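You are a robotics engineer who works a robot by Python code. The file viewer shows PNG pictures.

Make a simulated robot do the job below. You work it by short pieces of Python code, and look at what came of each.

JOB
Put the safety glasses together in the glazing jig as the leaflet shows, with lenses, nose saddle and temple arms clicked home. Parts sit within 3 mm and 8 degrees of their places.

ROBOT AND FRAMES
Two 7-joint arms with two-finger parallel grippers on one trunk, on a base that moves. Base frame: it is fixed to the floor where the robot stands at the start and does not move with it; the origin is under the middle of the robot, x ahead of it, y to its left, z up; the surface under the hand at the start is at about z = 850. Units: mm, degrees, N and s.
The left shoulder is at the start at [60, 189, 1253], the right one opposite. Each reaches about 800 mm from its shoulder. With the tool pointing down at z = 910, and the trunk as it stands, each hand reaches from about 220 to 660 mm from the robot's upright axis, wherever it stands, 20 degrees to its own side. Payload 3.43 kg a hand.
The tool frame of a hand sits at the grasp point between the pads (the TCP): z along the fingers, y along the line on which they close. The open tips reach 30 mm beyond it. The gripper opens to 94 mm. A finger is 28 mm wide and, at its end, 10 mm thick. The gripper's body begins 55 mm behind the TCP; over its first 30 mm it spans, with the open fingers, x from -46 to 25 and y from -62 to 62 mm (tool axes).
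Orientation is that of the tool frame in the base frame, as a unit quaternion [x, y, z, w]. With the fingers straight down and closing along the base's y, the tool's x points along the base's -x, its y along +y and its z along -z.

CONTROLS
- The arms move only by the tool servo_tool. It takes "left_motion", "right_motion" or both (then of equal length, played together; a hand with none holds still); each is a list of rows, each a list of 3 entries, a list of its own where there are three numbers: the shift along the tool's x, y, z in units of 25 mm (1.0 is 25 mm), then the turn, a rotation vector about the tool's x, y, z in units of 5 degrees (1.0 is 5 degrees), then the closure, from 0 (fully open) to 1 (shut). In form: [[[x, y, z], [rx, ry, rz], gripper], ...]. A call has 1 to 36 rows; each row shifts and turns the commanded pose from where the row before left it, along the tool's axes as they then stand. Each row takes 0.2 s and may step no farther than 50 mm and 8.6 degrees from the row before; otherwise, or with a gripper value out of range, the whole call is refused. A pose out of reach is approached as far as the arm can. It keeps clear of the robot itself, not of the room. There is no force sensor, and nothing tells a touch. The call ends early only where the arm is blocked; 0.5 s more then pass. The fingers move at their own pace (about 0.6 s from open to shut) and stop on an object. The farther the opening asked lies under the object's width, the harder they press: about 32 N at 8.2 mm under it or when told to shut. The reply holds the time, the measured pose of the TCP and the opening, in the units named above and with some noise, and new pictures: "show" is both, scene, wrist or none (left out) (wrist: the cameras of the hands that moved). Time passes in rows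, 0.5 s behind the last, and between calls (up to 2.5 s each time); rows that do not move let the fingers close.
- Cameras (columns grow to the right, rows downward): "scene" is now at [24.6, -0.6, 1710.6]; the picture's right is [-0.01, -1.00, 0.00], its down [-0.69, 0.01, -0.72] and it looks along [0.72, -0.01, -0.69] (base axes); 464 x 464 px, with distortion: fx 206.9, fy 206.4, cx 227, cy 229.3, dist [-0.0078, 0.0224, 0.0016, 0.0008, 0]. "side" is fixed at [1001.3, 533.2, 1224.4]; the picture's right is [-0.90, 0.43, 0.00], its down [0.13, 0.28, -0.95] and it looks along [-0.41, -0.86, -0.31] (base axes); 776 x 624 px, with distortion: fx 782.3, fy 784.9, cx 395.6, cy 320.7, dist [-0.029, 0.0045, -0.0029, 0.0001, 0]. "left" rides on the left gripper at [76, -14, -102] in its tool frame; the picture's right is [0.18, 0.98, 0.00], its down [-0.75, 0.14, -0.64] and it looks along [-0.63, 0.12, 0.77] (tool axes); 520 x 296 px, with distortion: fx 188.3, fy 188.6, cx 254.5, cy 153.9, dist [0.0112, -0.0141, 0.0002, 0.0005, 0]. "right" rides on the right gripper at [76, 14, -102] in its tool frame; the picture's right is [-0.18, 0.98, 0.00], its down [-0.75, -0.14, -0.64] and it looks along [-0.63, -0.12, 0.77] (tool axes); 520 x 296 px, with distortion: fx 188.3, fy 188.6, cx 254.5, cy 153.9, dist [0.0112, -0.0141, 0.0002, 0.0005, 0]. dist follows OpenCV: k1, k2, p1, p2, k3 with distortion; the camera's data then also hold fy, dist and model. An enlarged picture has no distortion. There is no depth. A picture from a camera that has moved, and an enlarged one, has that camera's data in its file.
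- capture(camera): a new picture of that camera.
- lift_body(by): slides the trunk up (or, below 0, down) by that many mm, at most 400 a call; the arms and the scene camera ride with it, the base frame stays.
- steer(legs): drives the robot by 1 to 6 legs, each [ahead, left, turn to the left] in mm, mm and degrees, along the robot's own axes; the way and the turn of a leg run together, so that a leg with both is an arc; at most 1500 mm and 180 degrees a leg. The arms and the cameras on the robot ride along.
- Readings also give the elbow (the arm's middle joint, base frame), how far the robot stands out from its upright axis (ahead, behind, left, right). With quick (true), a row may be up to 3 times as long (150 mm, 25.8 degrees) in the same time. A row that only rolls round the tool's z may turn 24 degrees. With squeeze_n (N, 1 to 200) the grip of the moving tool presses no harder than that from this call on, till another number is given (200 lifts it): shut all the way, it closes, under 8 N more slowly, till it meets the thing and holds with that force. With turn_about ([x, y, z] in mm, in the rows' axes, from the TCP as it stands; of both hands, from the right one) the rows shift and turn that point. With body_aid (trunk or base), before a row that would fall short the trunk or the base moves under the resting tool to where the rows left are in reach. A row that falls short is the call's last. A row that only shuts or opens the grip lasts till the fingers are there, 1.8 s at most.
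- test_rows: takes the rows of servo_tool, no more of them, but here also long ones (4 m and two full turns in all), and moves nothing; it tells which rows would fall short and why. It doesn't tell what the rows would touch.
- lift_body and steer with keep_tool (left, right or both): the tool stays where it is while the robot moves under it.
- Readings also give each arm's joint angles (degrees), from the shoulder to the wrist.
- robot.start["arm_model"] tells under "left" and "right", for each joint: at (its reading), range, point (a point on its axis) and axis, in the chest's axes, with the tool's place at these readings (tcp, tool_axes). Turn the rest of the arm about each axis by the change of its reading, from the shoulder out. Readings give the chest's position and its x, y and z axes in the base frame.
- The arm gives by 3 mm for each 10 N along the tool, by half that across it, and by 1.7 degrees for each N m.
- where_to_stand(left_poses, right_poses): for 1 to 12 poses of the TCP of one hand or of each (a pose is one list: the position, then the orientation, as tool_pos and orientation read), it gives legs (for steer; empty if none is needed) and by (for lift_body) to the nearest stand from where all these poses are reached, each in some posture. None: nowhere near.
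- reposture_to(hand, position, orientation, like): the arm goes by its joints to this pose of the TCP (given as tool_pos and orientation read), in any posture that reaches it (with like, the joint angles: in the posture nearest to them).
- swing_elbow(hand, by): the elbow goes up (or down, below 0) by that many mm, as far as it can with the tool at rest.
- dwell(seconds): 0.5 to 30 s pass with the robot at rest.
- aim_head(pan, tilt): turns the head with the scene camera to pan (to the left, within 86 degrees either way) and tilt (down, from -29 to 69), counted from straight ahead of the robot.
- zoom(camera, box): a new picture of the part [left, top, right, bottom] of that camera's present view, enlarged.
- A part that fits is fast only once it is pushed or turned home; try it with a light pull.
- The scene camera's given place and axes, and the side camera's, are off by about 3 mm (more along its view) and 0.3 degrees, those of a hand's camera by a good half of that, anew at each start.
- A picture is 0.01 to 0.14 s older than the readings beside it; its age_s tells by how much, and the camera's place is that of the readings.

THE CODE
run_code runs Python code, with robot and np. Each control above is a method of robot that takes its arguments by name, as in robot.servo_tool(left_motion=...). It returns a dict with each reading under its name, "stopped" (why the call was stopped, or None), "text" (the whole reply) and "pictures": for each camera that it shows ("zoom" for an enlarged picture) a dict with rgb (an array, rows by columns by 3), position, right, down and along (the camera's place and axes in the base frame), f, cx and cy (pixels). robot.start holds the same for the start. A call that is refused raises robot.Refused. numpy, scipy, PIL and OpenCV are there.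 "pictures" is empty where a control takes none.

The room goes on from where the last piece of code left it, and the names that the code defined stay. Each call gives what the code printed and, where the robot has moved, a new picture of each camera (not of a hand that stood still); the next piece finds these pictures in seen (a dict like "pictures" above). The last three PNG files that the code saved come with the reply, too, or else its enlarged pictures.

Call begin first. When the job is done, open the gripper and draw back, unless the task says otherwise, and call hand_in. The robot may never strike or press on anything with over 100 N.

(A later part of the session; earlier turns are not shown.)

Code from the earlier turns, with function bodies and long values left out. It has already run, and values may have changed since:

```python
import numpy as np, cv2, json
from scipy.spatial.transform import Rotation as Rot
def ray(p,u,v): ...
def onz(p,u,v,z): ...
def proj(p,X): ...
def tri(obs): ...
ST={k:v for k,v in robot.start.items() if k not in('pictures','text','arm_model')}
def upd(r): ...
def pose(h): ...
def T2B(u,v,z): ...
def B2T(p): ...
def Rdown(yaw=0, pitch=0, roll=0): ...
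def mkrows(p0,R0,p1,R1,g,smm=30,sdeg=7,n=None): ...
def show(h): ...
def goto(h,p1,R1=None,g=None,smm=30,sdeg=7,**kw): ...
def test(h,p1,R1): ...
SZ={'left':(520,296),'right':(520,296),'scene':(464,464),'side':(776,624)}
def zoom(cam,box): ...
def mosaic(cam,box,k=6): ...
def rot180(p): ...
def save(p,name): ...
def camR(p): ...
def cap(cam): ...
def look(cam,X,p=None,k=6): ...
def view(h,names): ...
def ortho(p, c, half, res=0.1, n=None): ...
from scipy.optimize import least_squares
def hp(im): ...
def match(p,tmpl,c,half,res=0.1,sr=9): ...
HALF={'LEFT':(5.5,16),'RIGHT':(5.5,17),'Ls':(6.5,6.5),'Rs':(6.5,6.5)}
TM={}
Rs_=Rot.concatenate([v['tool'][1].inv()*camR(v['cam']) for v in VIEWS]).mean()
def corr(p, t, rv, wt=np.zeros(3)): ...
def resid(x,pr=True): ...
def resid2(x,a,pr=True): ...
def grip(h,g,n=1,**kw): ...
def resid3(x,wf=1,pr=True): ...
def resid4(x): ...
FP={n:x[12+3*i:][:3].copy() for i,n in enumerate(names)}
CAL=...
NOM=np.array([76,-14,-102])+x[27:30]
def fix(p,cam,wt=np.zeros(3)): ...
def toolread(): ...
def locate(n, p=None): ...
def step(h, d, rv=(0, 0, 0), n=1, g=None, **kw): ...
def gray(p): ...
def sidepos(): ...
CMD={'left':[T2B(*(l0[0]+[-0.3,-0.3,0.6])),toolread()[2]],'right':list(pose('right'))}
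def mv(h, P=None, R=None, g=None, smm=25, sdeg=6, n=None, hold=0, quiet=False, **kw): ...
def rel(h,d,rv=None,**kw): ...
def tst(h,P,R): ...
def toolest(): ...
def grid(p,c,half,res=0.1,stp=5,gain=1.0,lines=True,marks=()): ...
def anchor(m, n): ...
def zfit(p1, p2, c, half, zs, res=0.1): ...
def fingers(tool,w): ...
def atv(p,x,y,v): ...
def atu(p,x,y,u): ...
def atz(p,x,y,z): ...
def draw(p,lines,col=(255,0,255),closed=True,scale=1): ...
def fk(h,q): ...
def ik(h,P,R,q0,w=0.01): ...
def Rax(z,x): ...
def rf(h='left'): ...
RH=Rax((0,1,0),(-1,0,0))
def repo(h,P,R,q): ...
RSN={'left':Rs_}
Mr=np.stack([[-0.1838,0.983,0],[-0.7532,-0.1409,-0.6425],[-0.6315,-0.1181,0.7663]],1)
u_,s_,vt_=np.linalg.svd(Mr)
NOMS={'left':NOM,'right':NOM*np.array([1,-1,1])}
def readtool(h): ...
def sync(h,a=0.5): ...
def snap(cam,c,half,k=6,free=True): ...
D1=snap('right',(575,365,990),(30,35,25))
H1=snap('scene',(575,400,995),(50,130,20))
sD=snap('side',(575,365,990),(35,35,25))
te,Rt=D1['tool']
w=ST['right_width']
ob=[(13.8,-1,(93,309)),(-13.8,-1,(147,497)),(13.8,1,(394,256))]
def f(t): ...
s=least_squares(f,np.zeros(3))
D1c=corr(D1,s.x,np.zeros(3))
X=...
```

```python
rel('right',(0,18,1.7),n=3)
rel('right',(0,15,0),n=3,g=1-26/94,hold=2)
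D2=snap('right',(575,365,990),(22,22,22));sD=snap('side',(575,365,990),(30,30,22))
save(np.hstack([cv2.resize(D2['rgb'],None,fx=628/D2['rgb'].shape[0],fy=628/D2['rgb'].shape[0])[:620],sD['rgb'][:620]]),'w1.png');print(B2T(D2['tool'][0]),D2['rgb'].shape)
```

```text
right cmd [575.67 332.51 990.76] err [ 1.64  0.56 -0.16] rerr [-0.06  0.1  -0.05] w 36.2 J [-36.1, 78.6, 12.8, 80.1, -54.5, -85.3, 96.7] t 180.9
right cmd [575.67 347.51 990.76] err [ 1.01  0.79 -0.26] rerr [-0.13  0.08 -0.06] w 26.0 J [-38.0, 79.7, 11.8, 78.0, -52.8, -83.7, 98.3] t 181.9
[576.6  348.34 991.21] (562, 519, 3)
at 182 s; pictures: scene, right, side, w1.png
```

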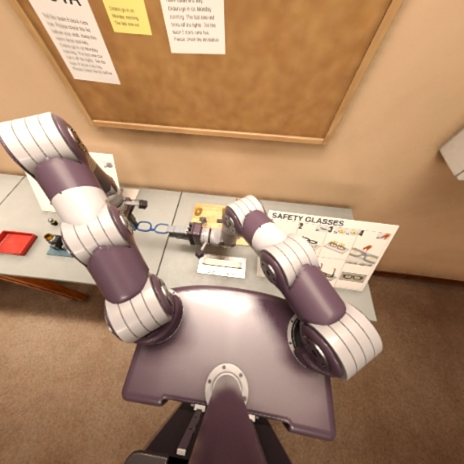

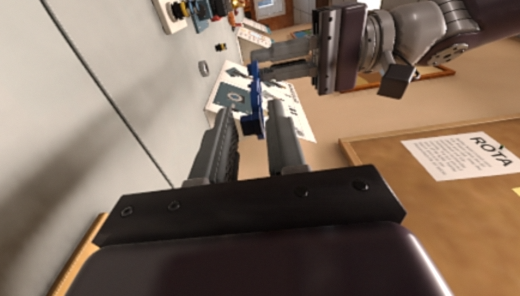

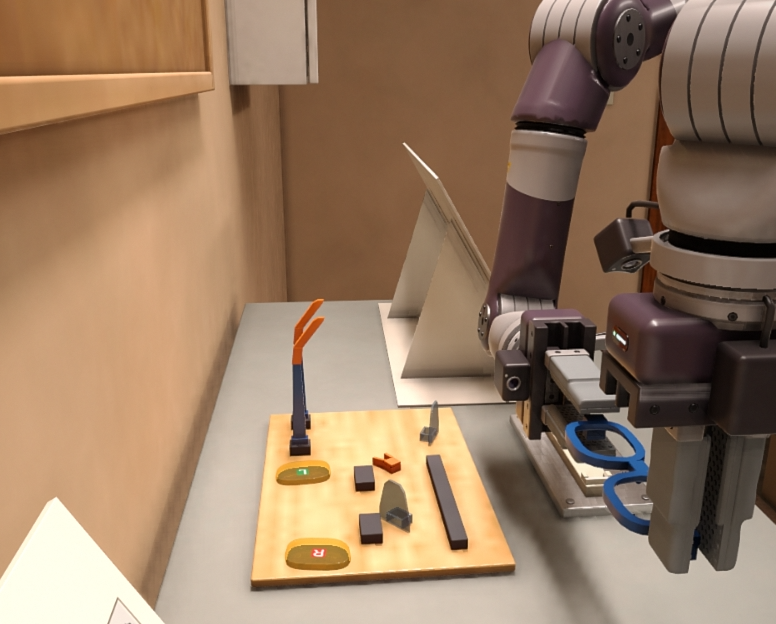

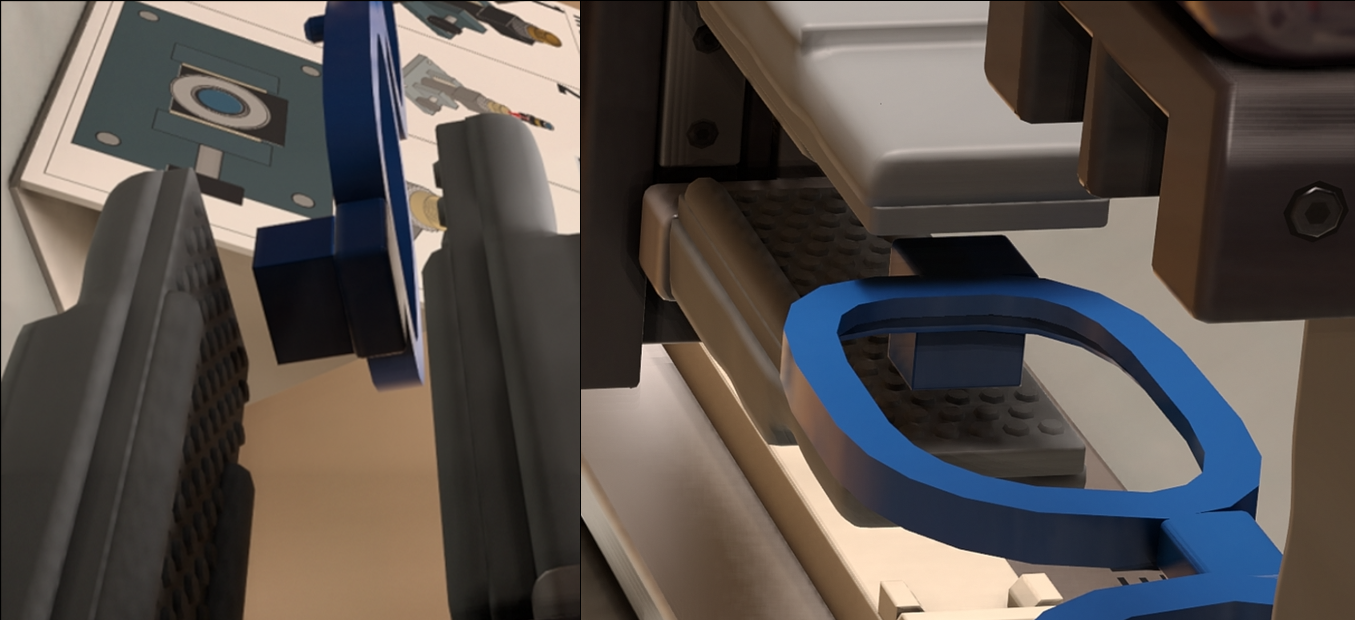

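```python
r=grip('right',1.0,1,squeeze_n=22);upd(robot.dwell(seconds=1.0));show('right');show('left')
D2=snap('right',(575,365,990),(22,22,22));sD=snap('side',(575,365,990),(30,30,22))
def pair(a,b,H=620):
    f=lambda p:cv2.resize(p['rgb'] if isinstance(p,dict) else p,None,fx=H/(p['rgb'] if isinstance(p,dict) else p).shape[0],fy=H/(p['rgb'] if isinstance(p,dict) else p).shape[0],interpolation=cv2.INTER_CUBIC)[:H-1]
    return np.hstack([f(a),f(b)])
save(pair(D2,sD),'w1.png')
```

```text
right T [576.19 349.62 991.3 ] z [-0.003, 1.0, -0.002] y [0.001, 0.002, 1.0] w 14.8 t 184.1 J [-38.1, 79.7, 11.8, 77.9, -52.8, -83.6, 98.5]
left T [ 576.12  521.04 1019.7 ] z [0.001, -0.003, -1.0] y [-1.0, -0.006, -0.0] w 12.9 t 184.1 J [38.1, 53.3, -14.6, 117.3, 0.1, 24.1, 52.4]
at 184 s; pictures: scene, right, side, w1.png
```

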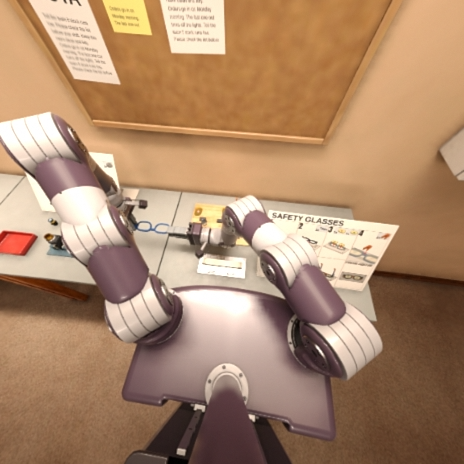

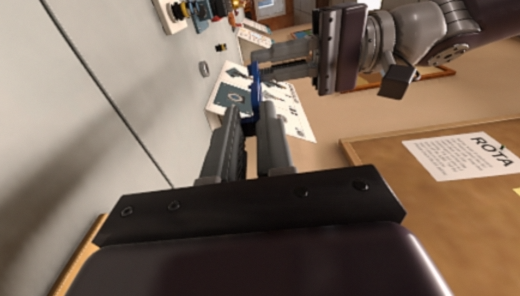

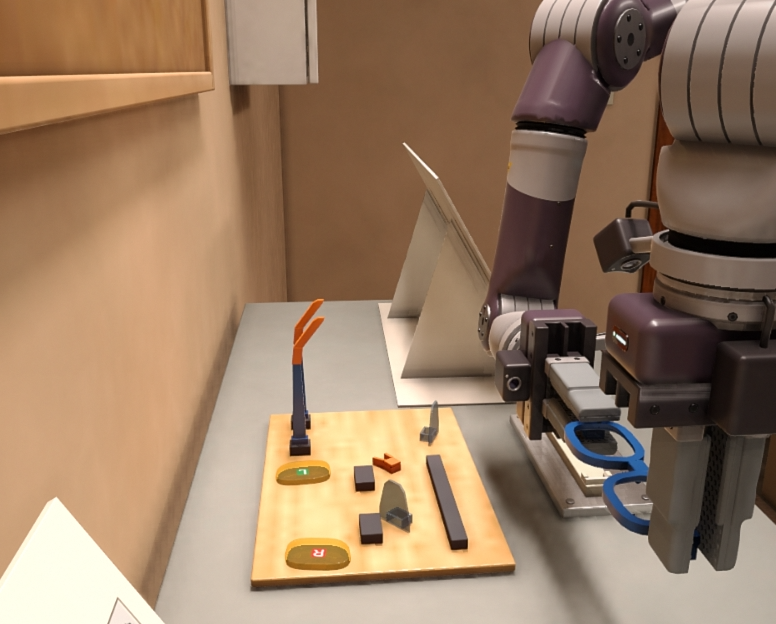

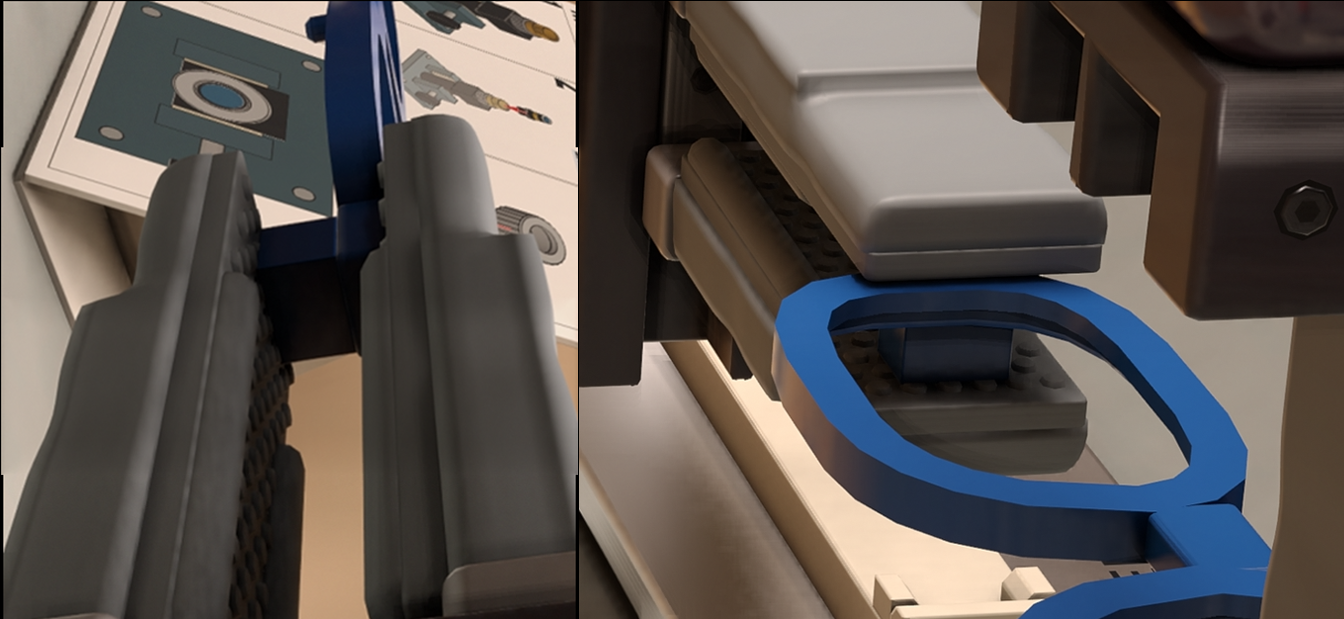

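```python
grip('left',1-28/94,3);show('left')
rel('left',(0,8,0),n=2)
rel('left',(0,0,75),smm=15)
show('right');assert ST['right_width']>13
rel('right',(0,0,15),n=3)
RH2=Rax((0,1,0),(1,0,0));RHm=Rax((0,1,0),(0,0,-1))
mv('right',None,RHm,sdeg=7)
assert ST['right_width']>13
mv('right',None,RH2,sdeg=7)
```

```text
left T [ 576.5   520.01 1019.7 ] z [-0.003, 0.007, -1.0] y [-1.0, -0.006, 0.003] w 27.8 t 185.1 J [37.9, 53.2, -14.5, 117.4, -0.9, 23.8, 53.6]
left cmd [ 575.5   528.87 1019.53] err [ 0.34 -1.32 -0.23] rerr [0.32 0.11 0.22] w 27.8 J [38.8, 53.6, -14.6, 116.4, -0.8, 24.5, 52.6] t 186.0
left cmd [ 575.5   528.87 1094.53] err [ 3.34 -1.07 -0.83] rerr [0.48 0.14 0.22] w 27.8 J [38.6, 44.4, -17.1, 117.2, -0.6, 35.4, 52.6] t 187.6
right T [576.51 349.63 991.2 ] z [0.001, 1.0, -0.0] y [0.003, 0.0, 1.0] w 14.8 t 187.6 J [-38.1, 79.6, 11.8, 78.0, -52.8, -83.5, 98.5]
right cmd [ 575.67  347.51 1005.76] err [ 0.88 -0.86  1.64] rerr [-0.15  0.16 -0.14] w 14.8 J [-37.9, 76.2, 12.5, 81.1, -52.9, -83.8, 98.2] t 188.6
right cmd [ 575.67  347.51 1005.76] err [1.56 0.46 0.84] rerr [-0.07  0.05 -0.03] w 14.8 J [-37.9, 72.7, 20.4, 75.3, -53.0, -83.1, 9.1] t 191.7
right cmd [ 575.67  347.51 1005.76] err [-0.46 -0.71  0.84] rerr [-0.  -0.   0.1] w 14.8 J [-38.0, 71.3, 24.7, 71.8, -53.1, -82.6, -80.3] t 194.7
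at 195 s; pictures: scene, right, left, side
```

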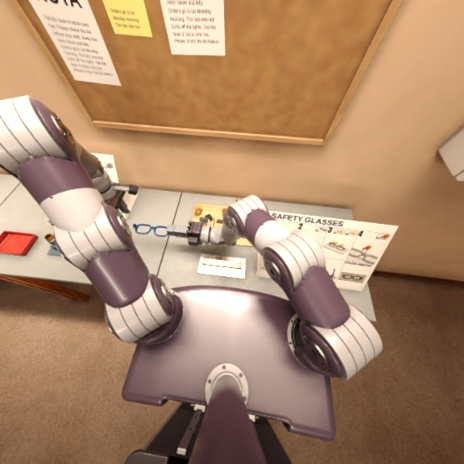

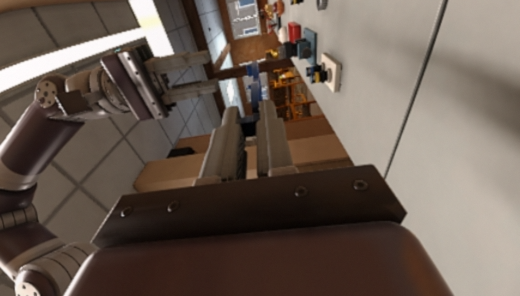

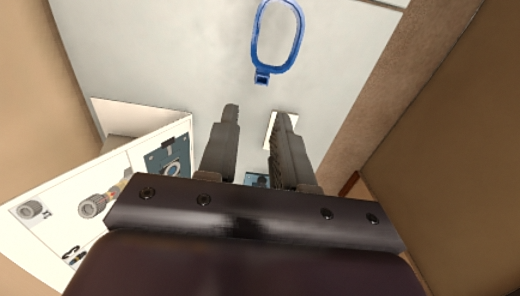

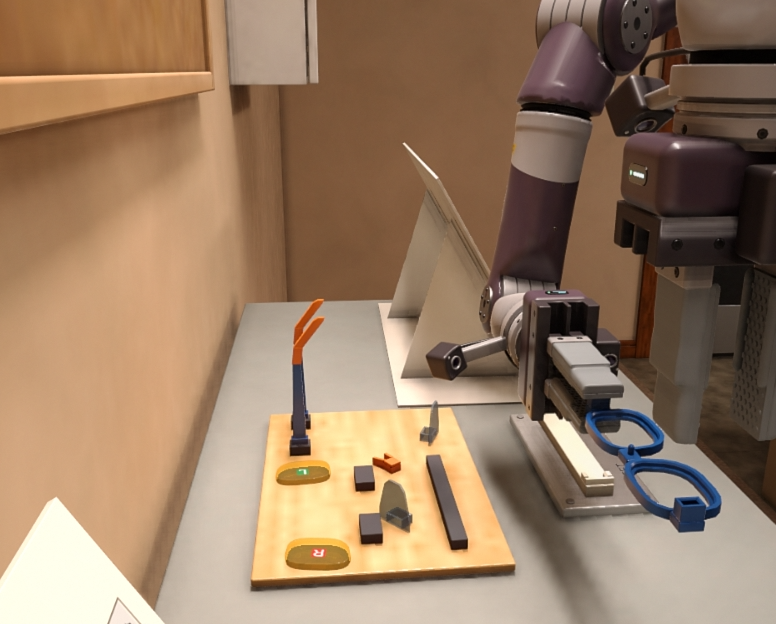

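```python
sync('left',0.7)
mv('left',(575.5,510,1085),Rdown(0,0));sync('left')
mv('left',(575.5,510,1062),Rdown(0,0),g=1-22/94,hold=1);sync('left')
B5=snap('left',(570,490,1008),(30,45,8));sD=snap('side',(570,490,1015),(35,30,22))
te,Rt=B5['tool'];print(B2T(te))
save(grid(B5,(570,490,1013.8),(30,42),0.1,marks=fingers((te,Rt),ST['left_width'])),'w1.png');save(sD,'s1.png')
```

```text
sync left [ 2.83 -1.61 -0.38] [0.23 0.15 0.17]
left cmd [ 575.5  510.  1085. ] err [ 0.75 -1.71 -0.9 ] rerr [-0.25  0.07 -0.21] w 27.8 J [36.9, 42.4, -12.4, 118.6, 0.2, 31.5, -36.9] t 198.3
sync left [ 0.38 -1.11 -1.34] [-0.08  0.02 -0.12]
left cmd [ 575.5  510.  1062. ] err [-2.13  0.32 -0.1 ] rerr [ 0.13 -0.09 -0.21] w 22.2 J [37.1, 44.5, -10.9, 118.5, -0.1, 27.6, -36.8] t 199.2
sync left [-1.87  0.32  0.72] [ 0.1  -0.19 -0.07]
[ 574.01  510.25 1062.58]
at 199 s; pictures: scene, left, side, w1.png, s1.png
```

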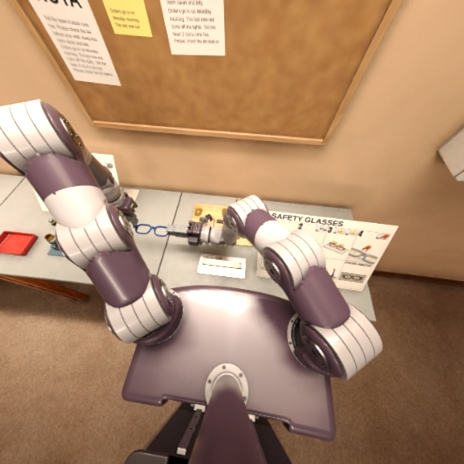

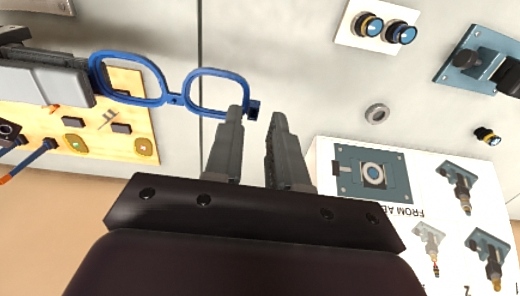

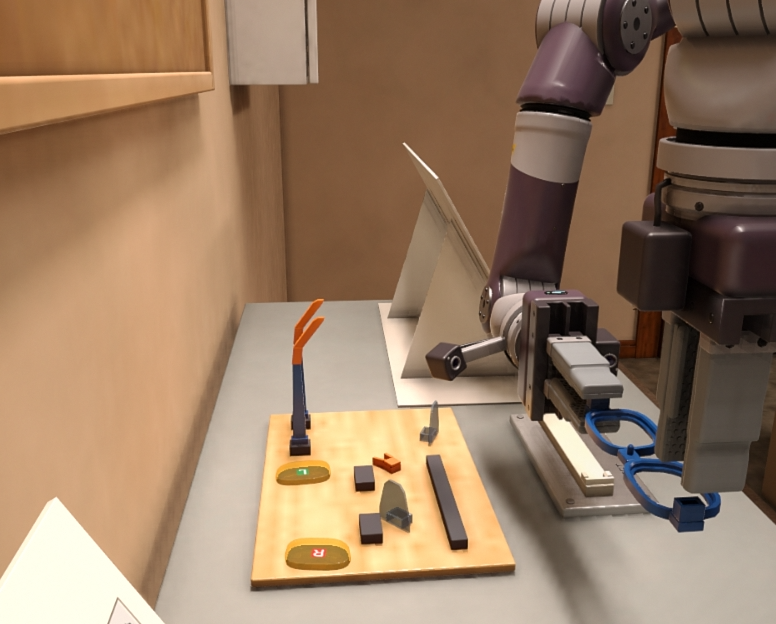

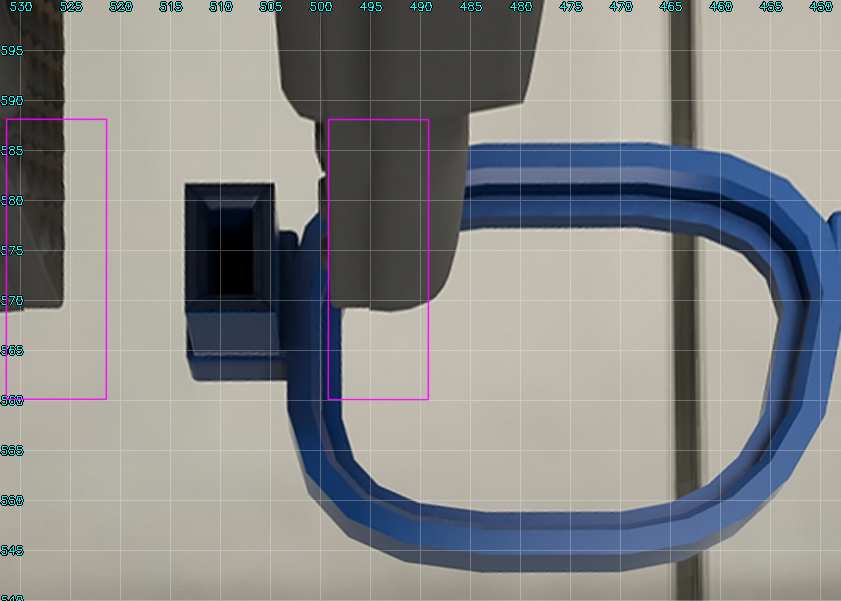

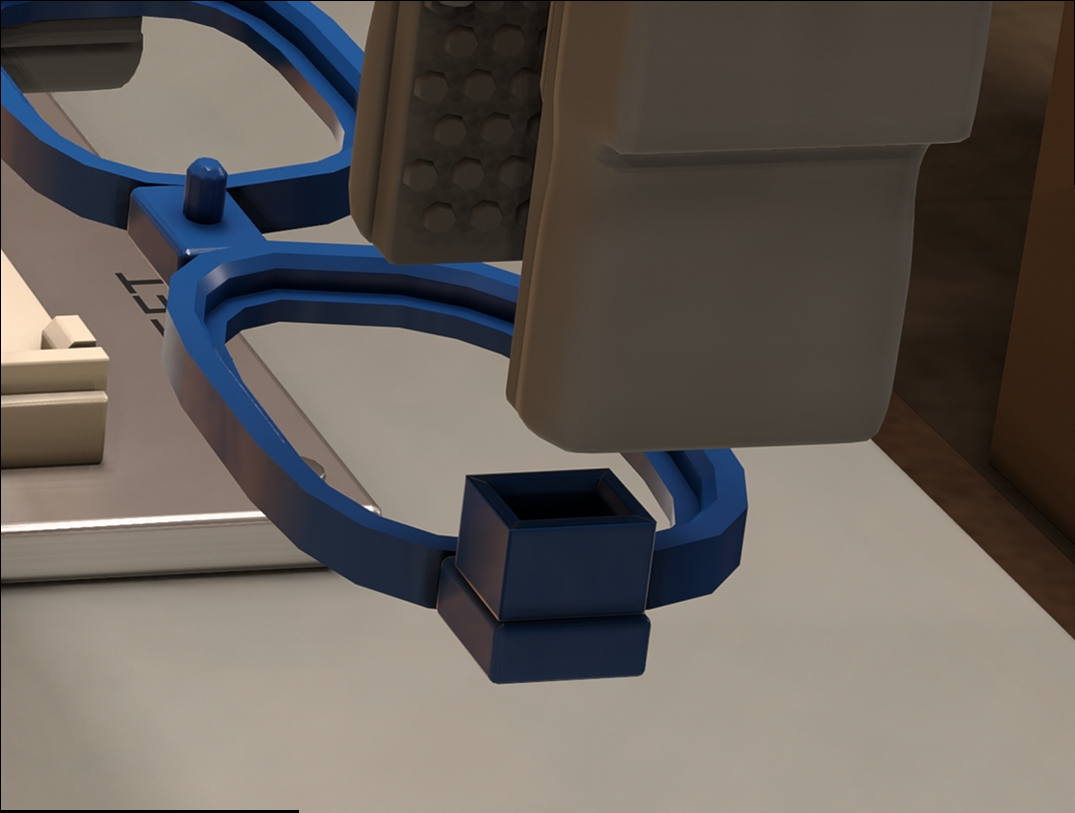

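```python
def opx(p,u,v,z): return proj(p,T2B(u,v,z))[0]
P=[]
for (u,v),b in[((581.8,513.6),(510,529)),((568.7,513.6),(656,521)),((581.8,504.6),(467,475)),((568.7,504.6),(610,468))]:
    X,e=tri([(B5,*opx(B5,u,v,1013.8)),(sD,*b)]);print(B2T(X),e);P.append(B2T(X))
P=np.mean(P,0);print(P)
X=te+Rt.apply([-13.8,-(ST['left_width']/2+0.6),30]);print('finger',B2T(X),atv(sD,388,264,B2T(X)[1]))
print('face',atv(sD,497,684,513.6),'rimtop',atv(sD,450,537,503.3),atv(sD,500,620,513.6))
print(B2T(CMD['left'][0]))
```

```text
[ 580.64  513.69 1015.11] [0.45, 0.45]
[ 567.68  513.67 1015.14] [0.42, 0.42]
[ 580.56  504.8  1015.15] [0.5, 0.5]
[ 567.62  504.8  1015.13] [0.48, 0.48]
[ 574.12  509.24 1015.13]
finger [ 587.89  498.59 1032.6 ] [ 586.41  498.59 1032.31]
face [579.53 513.6  999.45] rimtop [ 580.15  503.3  1007.72] [ 579.99  513.6  1005.82]
[ 574.57  510.16 1062.36]
at 199 s; pictures: none, as the robot has not moved
```

```python
mv('left',(575.3,509.1,1046),n=3)
mv('left',(575.3,509.1,1038),n=3,hold=1);sync('left',0.3)
B5=snap('left',(570,505,1010),(22,25,8));sD=snap('side',(570,500,1012),(25,20,15))
te,Rt=B5['tool'];print(B2T(te))
save(pair(grid(B5,(570,505,1014.5),(24,24),0.08,marks=fingers((te,Rt),ST['left_width'])),sD),'w1.png')
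```

```text
left cmd [ 575.3  509.1 1046. ] err [ 1.99  0.11 -0.7 ] rerr [ 0.06  0.11 -0.17] w 22.2 J [36.8, 46.7, -10.0, 117.5, -0.1, 25.5, -36.5] t 200.1
left cmd [ 575.3  509.1 1038. ] err [ 0.47  0.19 -0.5 ] rerr [ 0.06  0.11 -0.17] w 22.2 J [36.9, 47.7, -9.4, 117.3, -0.1, 24.1, -36.5] t 201.0
sync left [ 0.    0.4  -0.37] [ 0.18 -0.08  0.03]
[ 575.3   509.39 1037.73]
at 201 s; pictures: scene, left, side, w1.png
```

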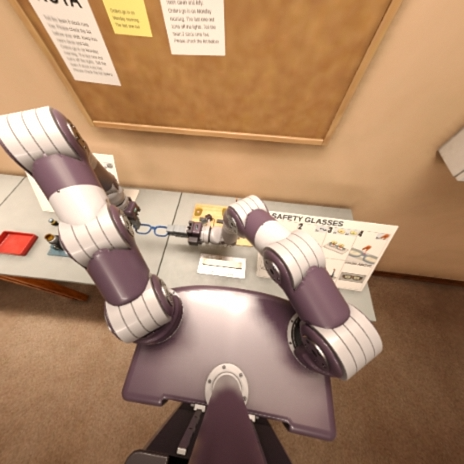

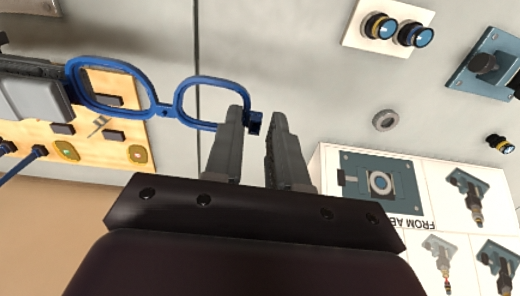

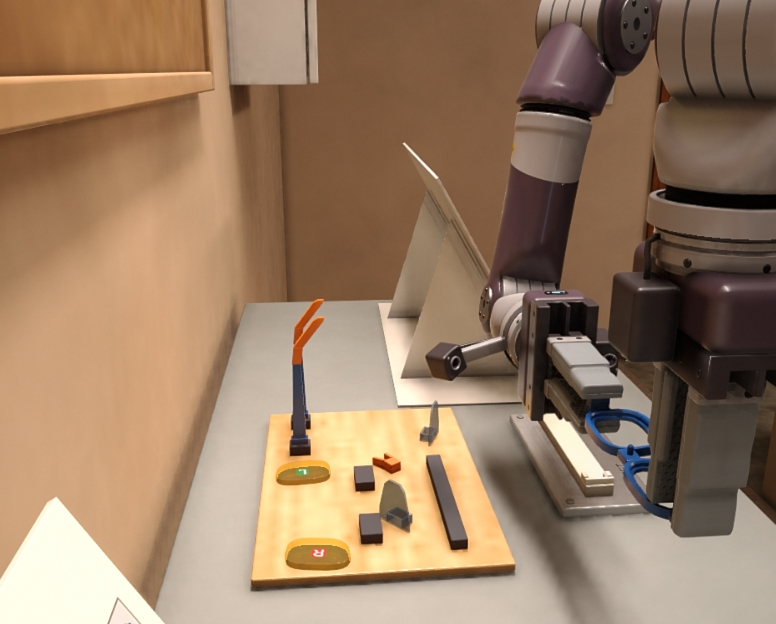

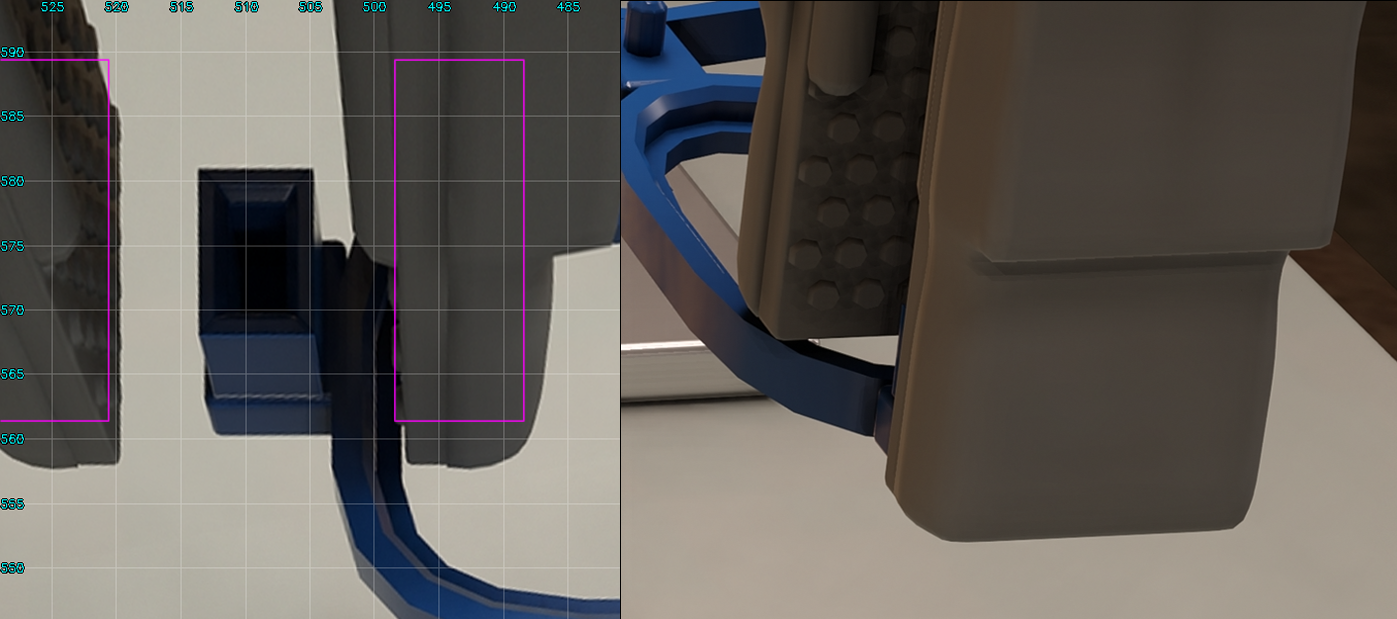

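```python
r=grip('left',1.0,1,squeeze_n=25);upd(robot.dwell(seconds=1.0));show('left')
assert 7<ST['left_width']<9.6
sD=snap('side',(570,440,1008),(25,70,12))
grip('right',1-34/94,3);show('right');upd(robot.dwell(seconds=3));show('left')
sD2=snap('side',(570,440,1008),(25,70,12))
save(pair(sD,sD2),'w1.png')
```

```text
left T [ 575.75  509.07 1037.3 ] z [0.0, 0.0, -1.0] y [-0.0, 1.0, 0.0] w 8.2 t 202.8 J [36.8, 47.7, -9.4, 117.2, -0.1, 24.3, -36.4]
right T [ 575.69  346.66 1006.4 ] z [-0.002, 1.0, -0.001] y [-0.006, -0.001, -1.0] w 33.8 t 203.8 J [-37.9, 71.3, 24.7, 71.7, -53.2, -82.6, -80.0]
left T [ 575.69  508.94 1037.4 ] z [-0.002, -0.002, -1.0] y [0.002, 1.0, -0.002] w 8.2 t 206.8 J [36.8, 47.8, -9.4, 117.1, 0.0, 24.5, -36.6]
at 207 s; pictures: scene, right, left, side, w1.png
```

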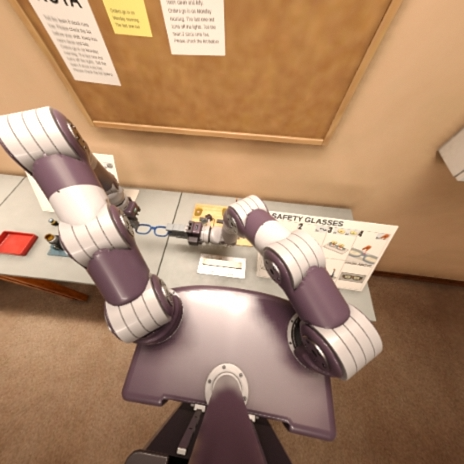

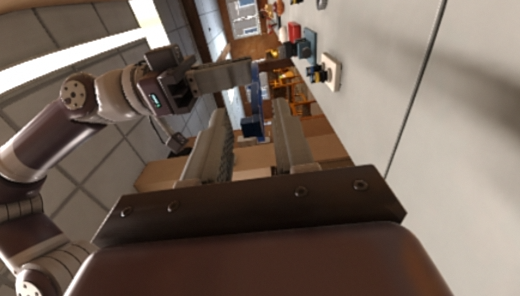

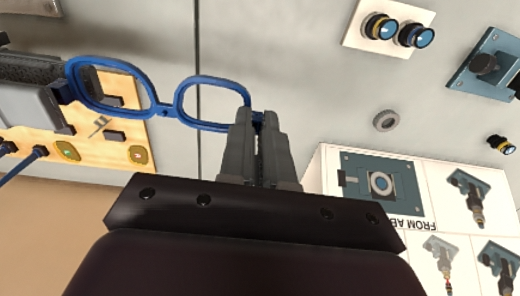

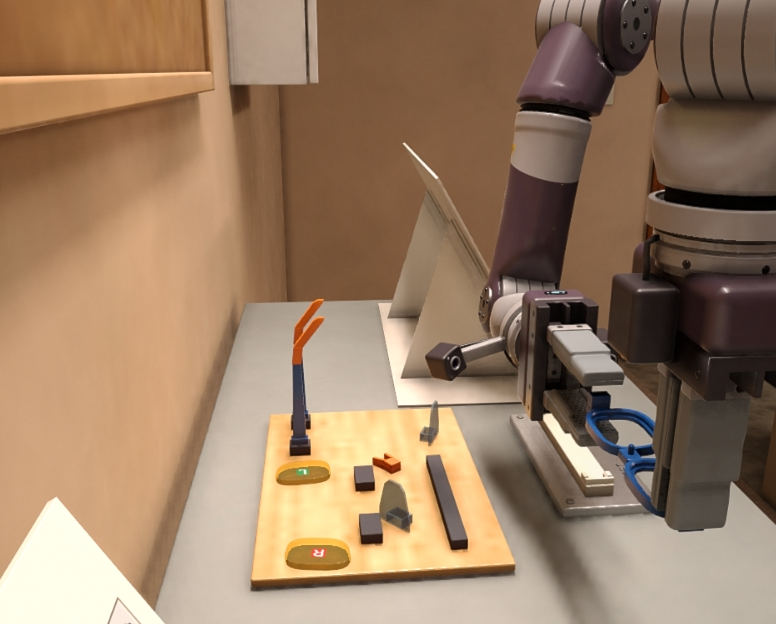

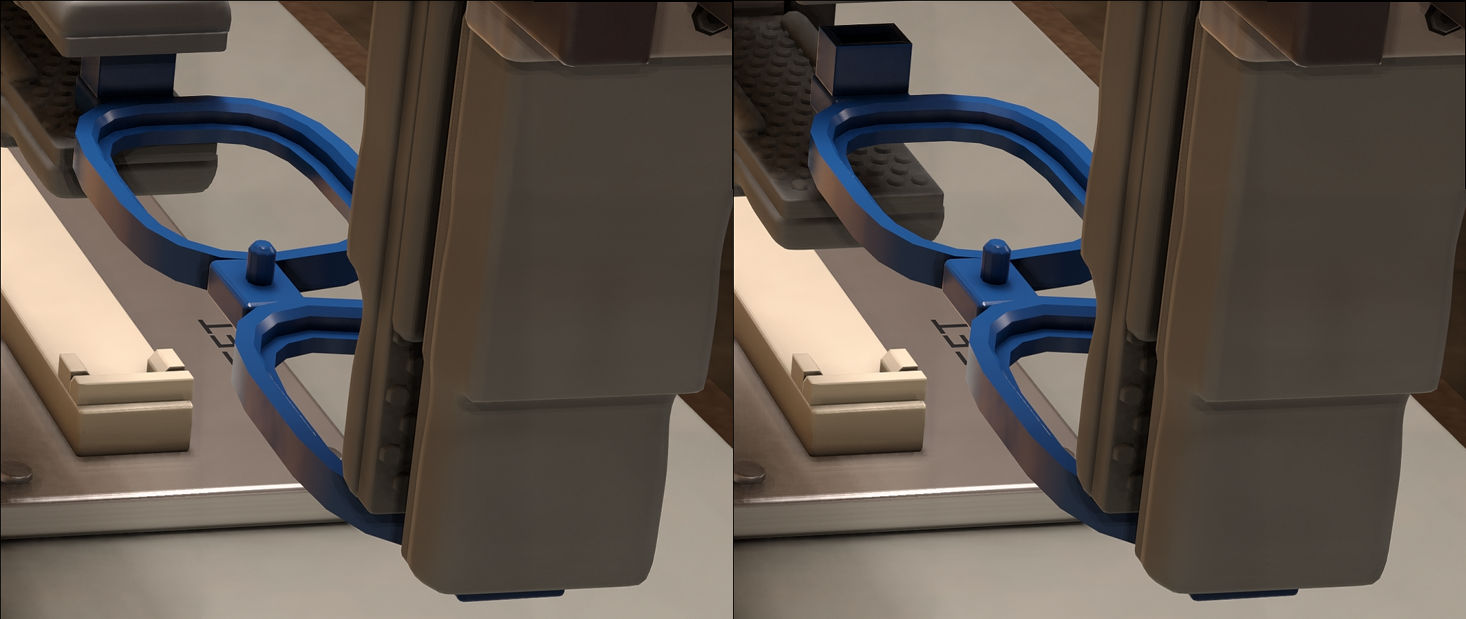

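```python
rel('right',(0,-42,0),smm=12)
rel('left',(0,0,-105),smm=14)
mv('right',(560,305,1080),RH2)
mv('right',None,RHm,sdeg=8);mv('right',None,RH,sdeg=8)
repo('right',(545,160,1130),Rdown(0,0),[-43.0,30.3,-3.3,113.1,0.1,39.9,42.6])
mv('right',(520,-150,1140),Rdown(0,0),g=0,squeeze_n=200)
show('left')
```

```text
right cmd [ 575.67  305.51 1005.76] err [-0.51 -2.66  1.14] rerr [-0.06  0.32  0.1 ] w 33.8 J [-32.7, 68.3, 28.1, 76.1, -57.9, -86.0, -83.5] t 208.0
left cmd [575.3  509.22 932.89] err [ 0.56 -1.61 -2.49] rerr [-0.24  0.21 -0.07] w 8.2 J [36.9, 62.0, -3.9, 109.0, 0.0, 12.8, -36.7] t 210.2
right cmd [ 560.  305. 1080.] err [-1.4  -0.92  0.2 ] rerr [-0.14  0.3   0.11] w 33.8 J [-34.0, 52.5, 30.9, 89.1, -56.6, -85.8, -83.6] t 211.4
right cmd [ 560.  305. 1080.] err [1.61 1.9  1.5 ] rerr [-0.37  0.46 -0.03] w 33.8 J [-34.1, 55.9, 23.9, 93.6, -56.5, -86.1, 5.8] t 214.2
right cmd [ 560.  305. 1080.] err [-0.62  0.44  1.8 ] rerr [-0.35  0.1   0.1 ] w 33.8 J [-34.2, 58.8, 18.2, 97.5, -56.4, -86.7, 94.5] t 217.0
right err [ 0.79 -0.86  0.  ] [-0.09 -0.13 -0.09] [-42.8, 29.0, 0.9, 111.2, -0.1, 38.7, 42.7] [221.9, 13.3, 1265.3]
right cmd [ 520. -150. 1140.] err [1.17 1.27 2.2 ] rerr [-0.04  0.23 -0.09] w 93.6 J [10.4, 8.6, 7.6, 134.6, -0.2, 29.4, -10.6] t 222.9
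left T [575.94 507.11 930.3 ] z [-0.002, -0.0, -1.0] y [0.002, 1.0, -0.0] w 8.2 t 222.9 J [36.9, 62.2, -3.9, 108.8, 0.1, 12.9, -36.7]
at 223 s; pictures: scene, right, left, side
```

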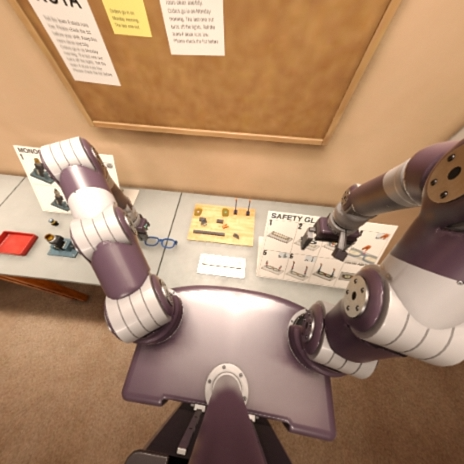

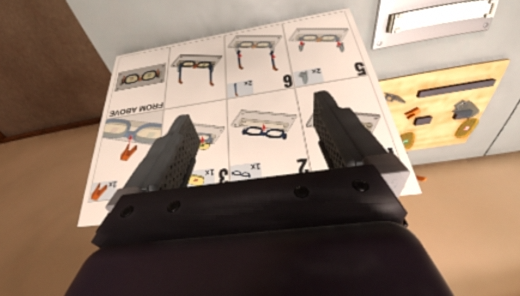

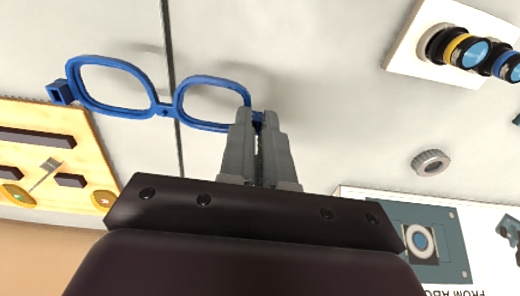

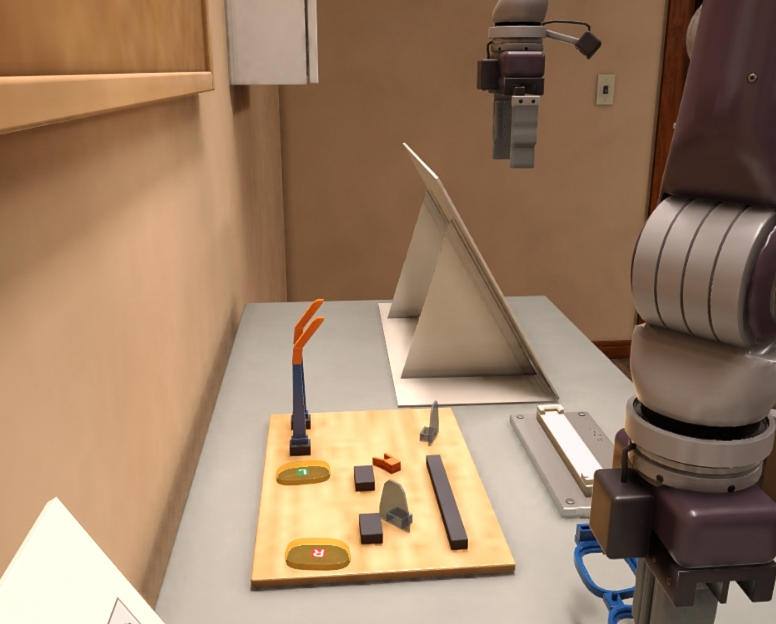

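```python
sync('left',0.7)
mv('left',(545,330,935),Rdown(0.75,0),smm=15);sync('left')
mv('left',(519.1,230.6,935),smm=15);sync('left')
mv('left',(519.1,230.6,921),n=3,hold=1);sync('left',0.3)
B6=snap('left',(515,165,880),(30,85,10));sB=snap('side',(518,161,882),(28,84,12))
te,Rt=B6['tool'];print(B2T(te))
save(np.vstack([grid(B6,(515,162,872),(26,84),0.105),grid(B6,(515,162,888.5),(26,84),0.105)]),'w1.png');save(sB,'s1.png')
```

```text
sync left [ 0.44 -1.54 -1.2 ] [-0.24  0.24 -0.06]
left cmd [545. 330. 935.] err [ 1.2   1.27 -0.5 ] rerr [ 0.2  -0.43  0.1 ] w 8.2 J [11.1, 52.3, 7.4, 126.6, 1.9, -6.7, -11.9] t 226.2
sync left [ 0.93  1.14 -1.38] [ 0.27 -0.3   0.15]
left cmd [519.1 230.6 935. ] err [-0.31  0.65 -1.  ] rerr [ 0.29 -0.24  0.02] w 8.2 J [-9.9, 50.4, 11.2, 130.0, 2.3, -12.1, 8.9] t 228.1
sync left [-0.77  1.   -1.07] [ 0.24 -0.22 -0.05]
left cmd [519.1 230.6 921. ] err [0.67 0.9  0.5 ] rerr [ 0.06 -0.15  0.05] w 8.2 J [-9.9, 52.7, 11.9, 128.2, 1.7, -13.2, 9.4] t 229.0
sync left [0.05 1.1  0.18] [ 0.09 -0.18  0.05]
[519.14 231.39 921.13]
at 229 s; pictures: scene, left, side, w1.png, s1.png
```

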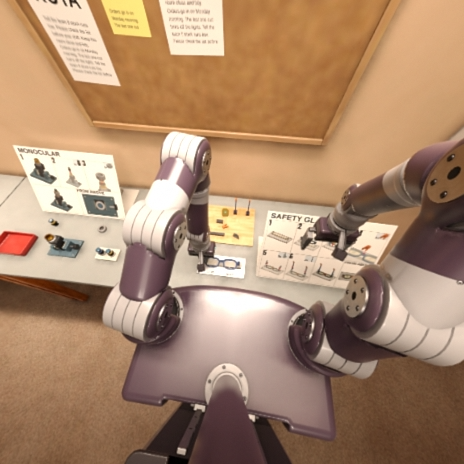

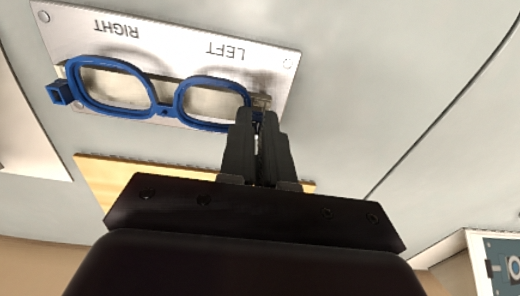

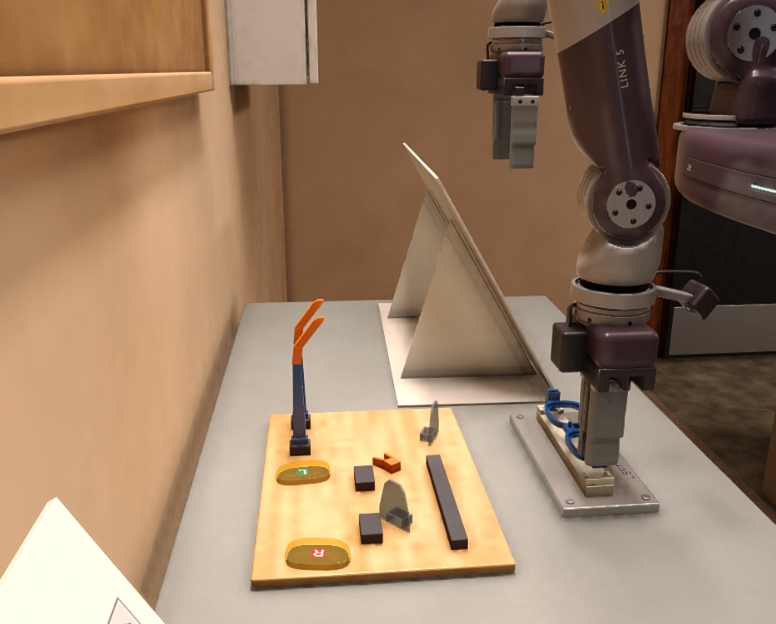

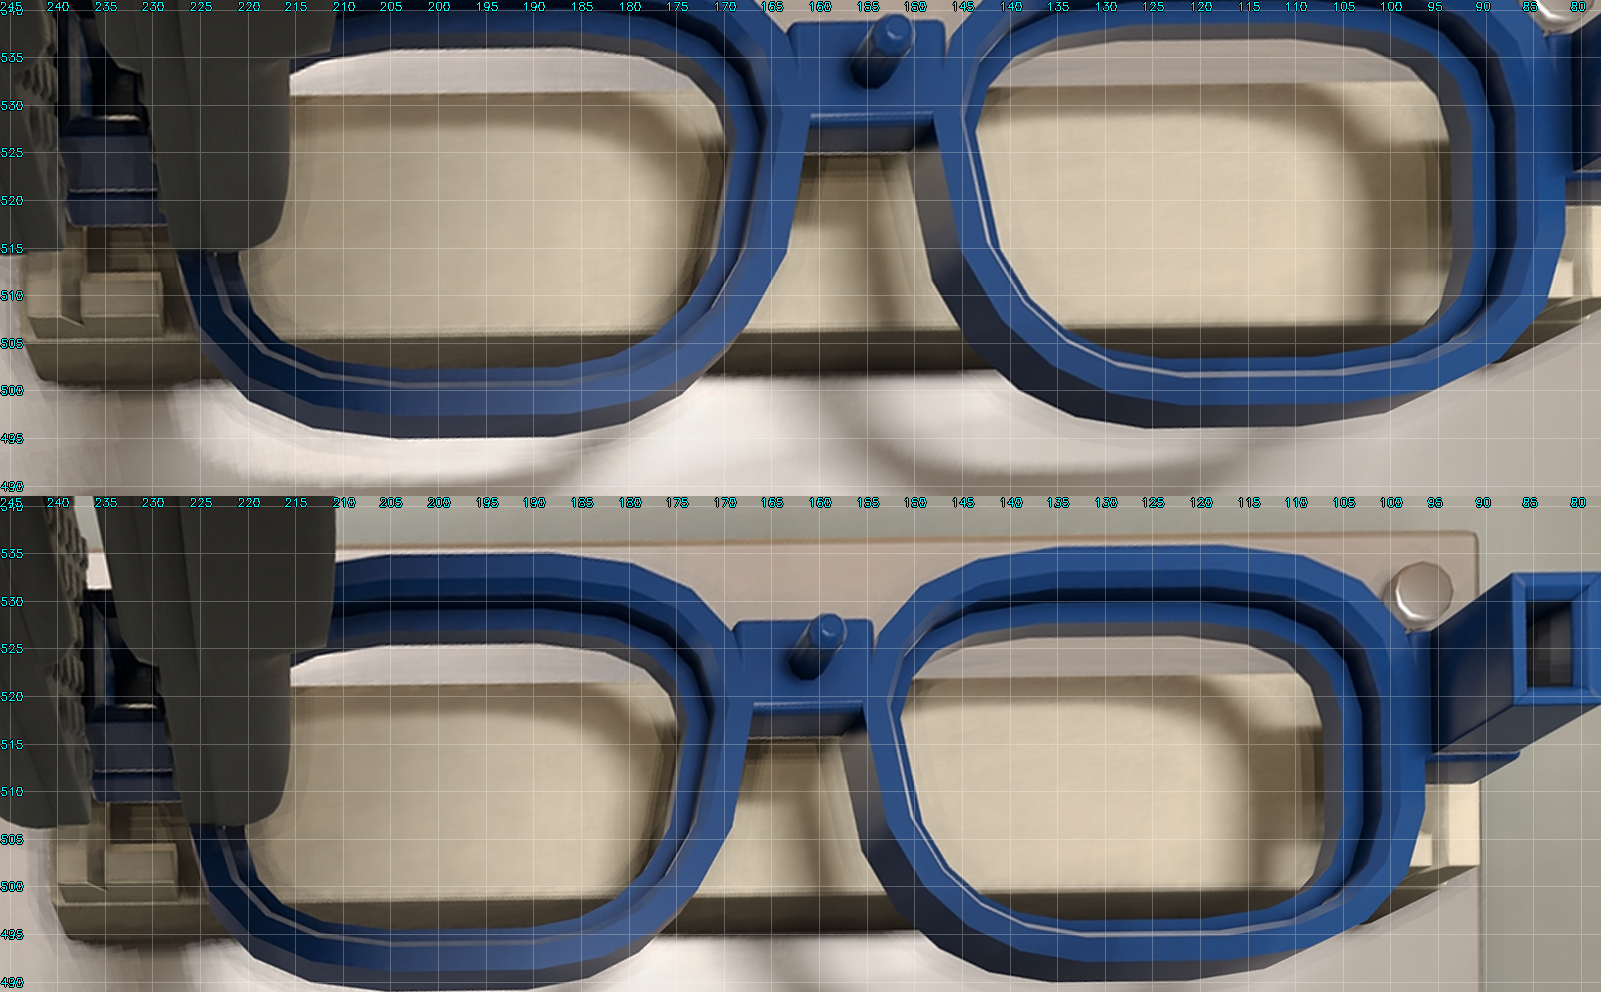

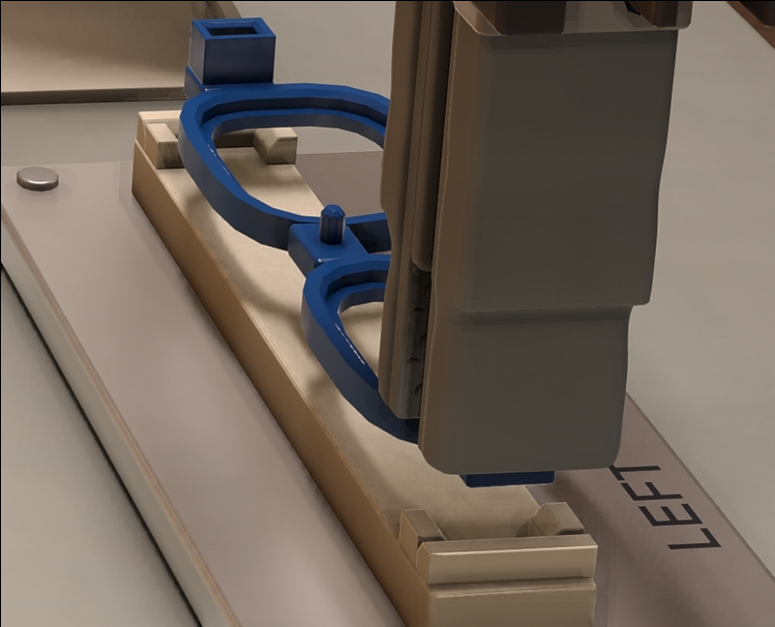

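```python
print('Rlug',atv(sB,205,37,96),atv(sB,276,34,96),atv(sB,191,20,87),atv(sB,262,17,87))
print('Rposts',atv(sB,155,168,93),atv(sB,179,167,93),atv(sB,268,164,93),atv(sB,296,163,93))
print('Lflange',atv(sB,466,487,236),atv(sB,555,484,236))
print('Lwall',atv(sB,429,584,243),atv(sB,595,576,243))
print('peg',atv(sB,333,207,161.5))
X=te+Rt.apply([-13.8,-(ST['left_width']/2+0.6),30]);print('finger',B2T(X),atv(sB,392,419,B2T(X)[1]))
for n in('LEFT','RIGHT'):print(match(B6,TM[n],B2T(FP[n]),HALF[n],sr=4),B2T(FP[n]))
```

```text
Rlug [526.49  96.   898.94] [513.49  96.   899.04] [526.56  87.   898.48] [513.42  87.   898.58]
Rposts [533.33  93.   872.18] [528.89  93.   872.2 ] [512.36  93.   872.13] [507.15  93.   872.12]
Lflange [524.02 236.   884.14] [510.14 236.   883.99]
Lwall [531.13 243.   871.89] [505.39 243.   871.96]
peg [522.76 161.5  895.9 ]
finger [533.24 227.07 891.21] [533.21 227.07 891.38]
(array([478.44, 200.47, 859.94]), 0.9367178082466125) [477.98 200.75 859.94]
(array([479.15, 121.46, 860.17]), 0.5734357833862305) [478.8  121.24 860.17]
at 229 s; pictures: none, as the robot has not moved
```

```python
rel('left',(1.1,-0.6,-6),rv=(0,0,-0.3),n=3,hold=1)
s1=snap('side',(518,161,882),(28,84,12))
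print('Rlug',);save(s1,'s1.png')
```

```text
left cmd [520.22 230.33 915.05] err [0.72 0.33 0.05] rerr [-0.26  0.2   0.09] w 8.2 J [-10.1, 53.8, 12.1, 127.0, 0.8, -13.2, 10.2] t 230.1
Rlug
at 230 s; pictures: scene, left, side, s1.png
```

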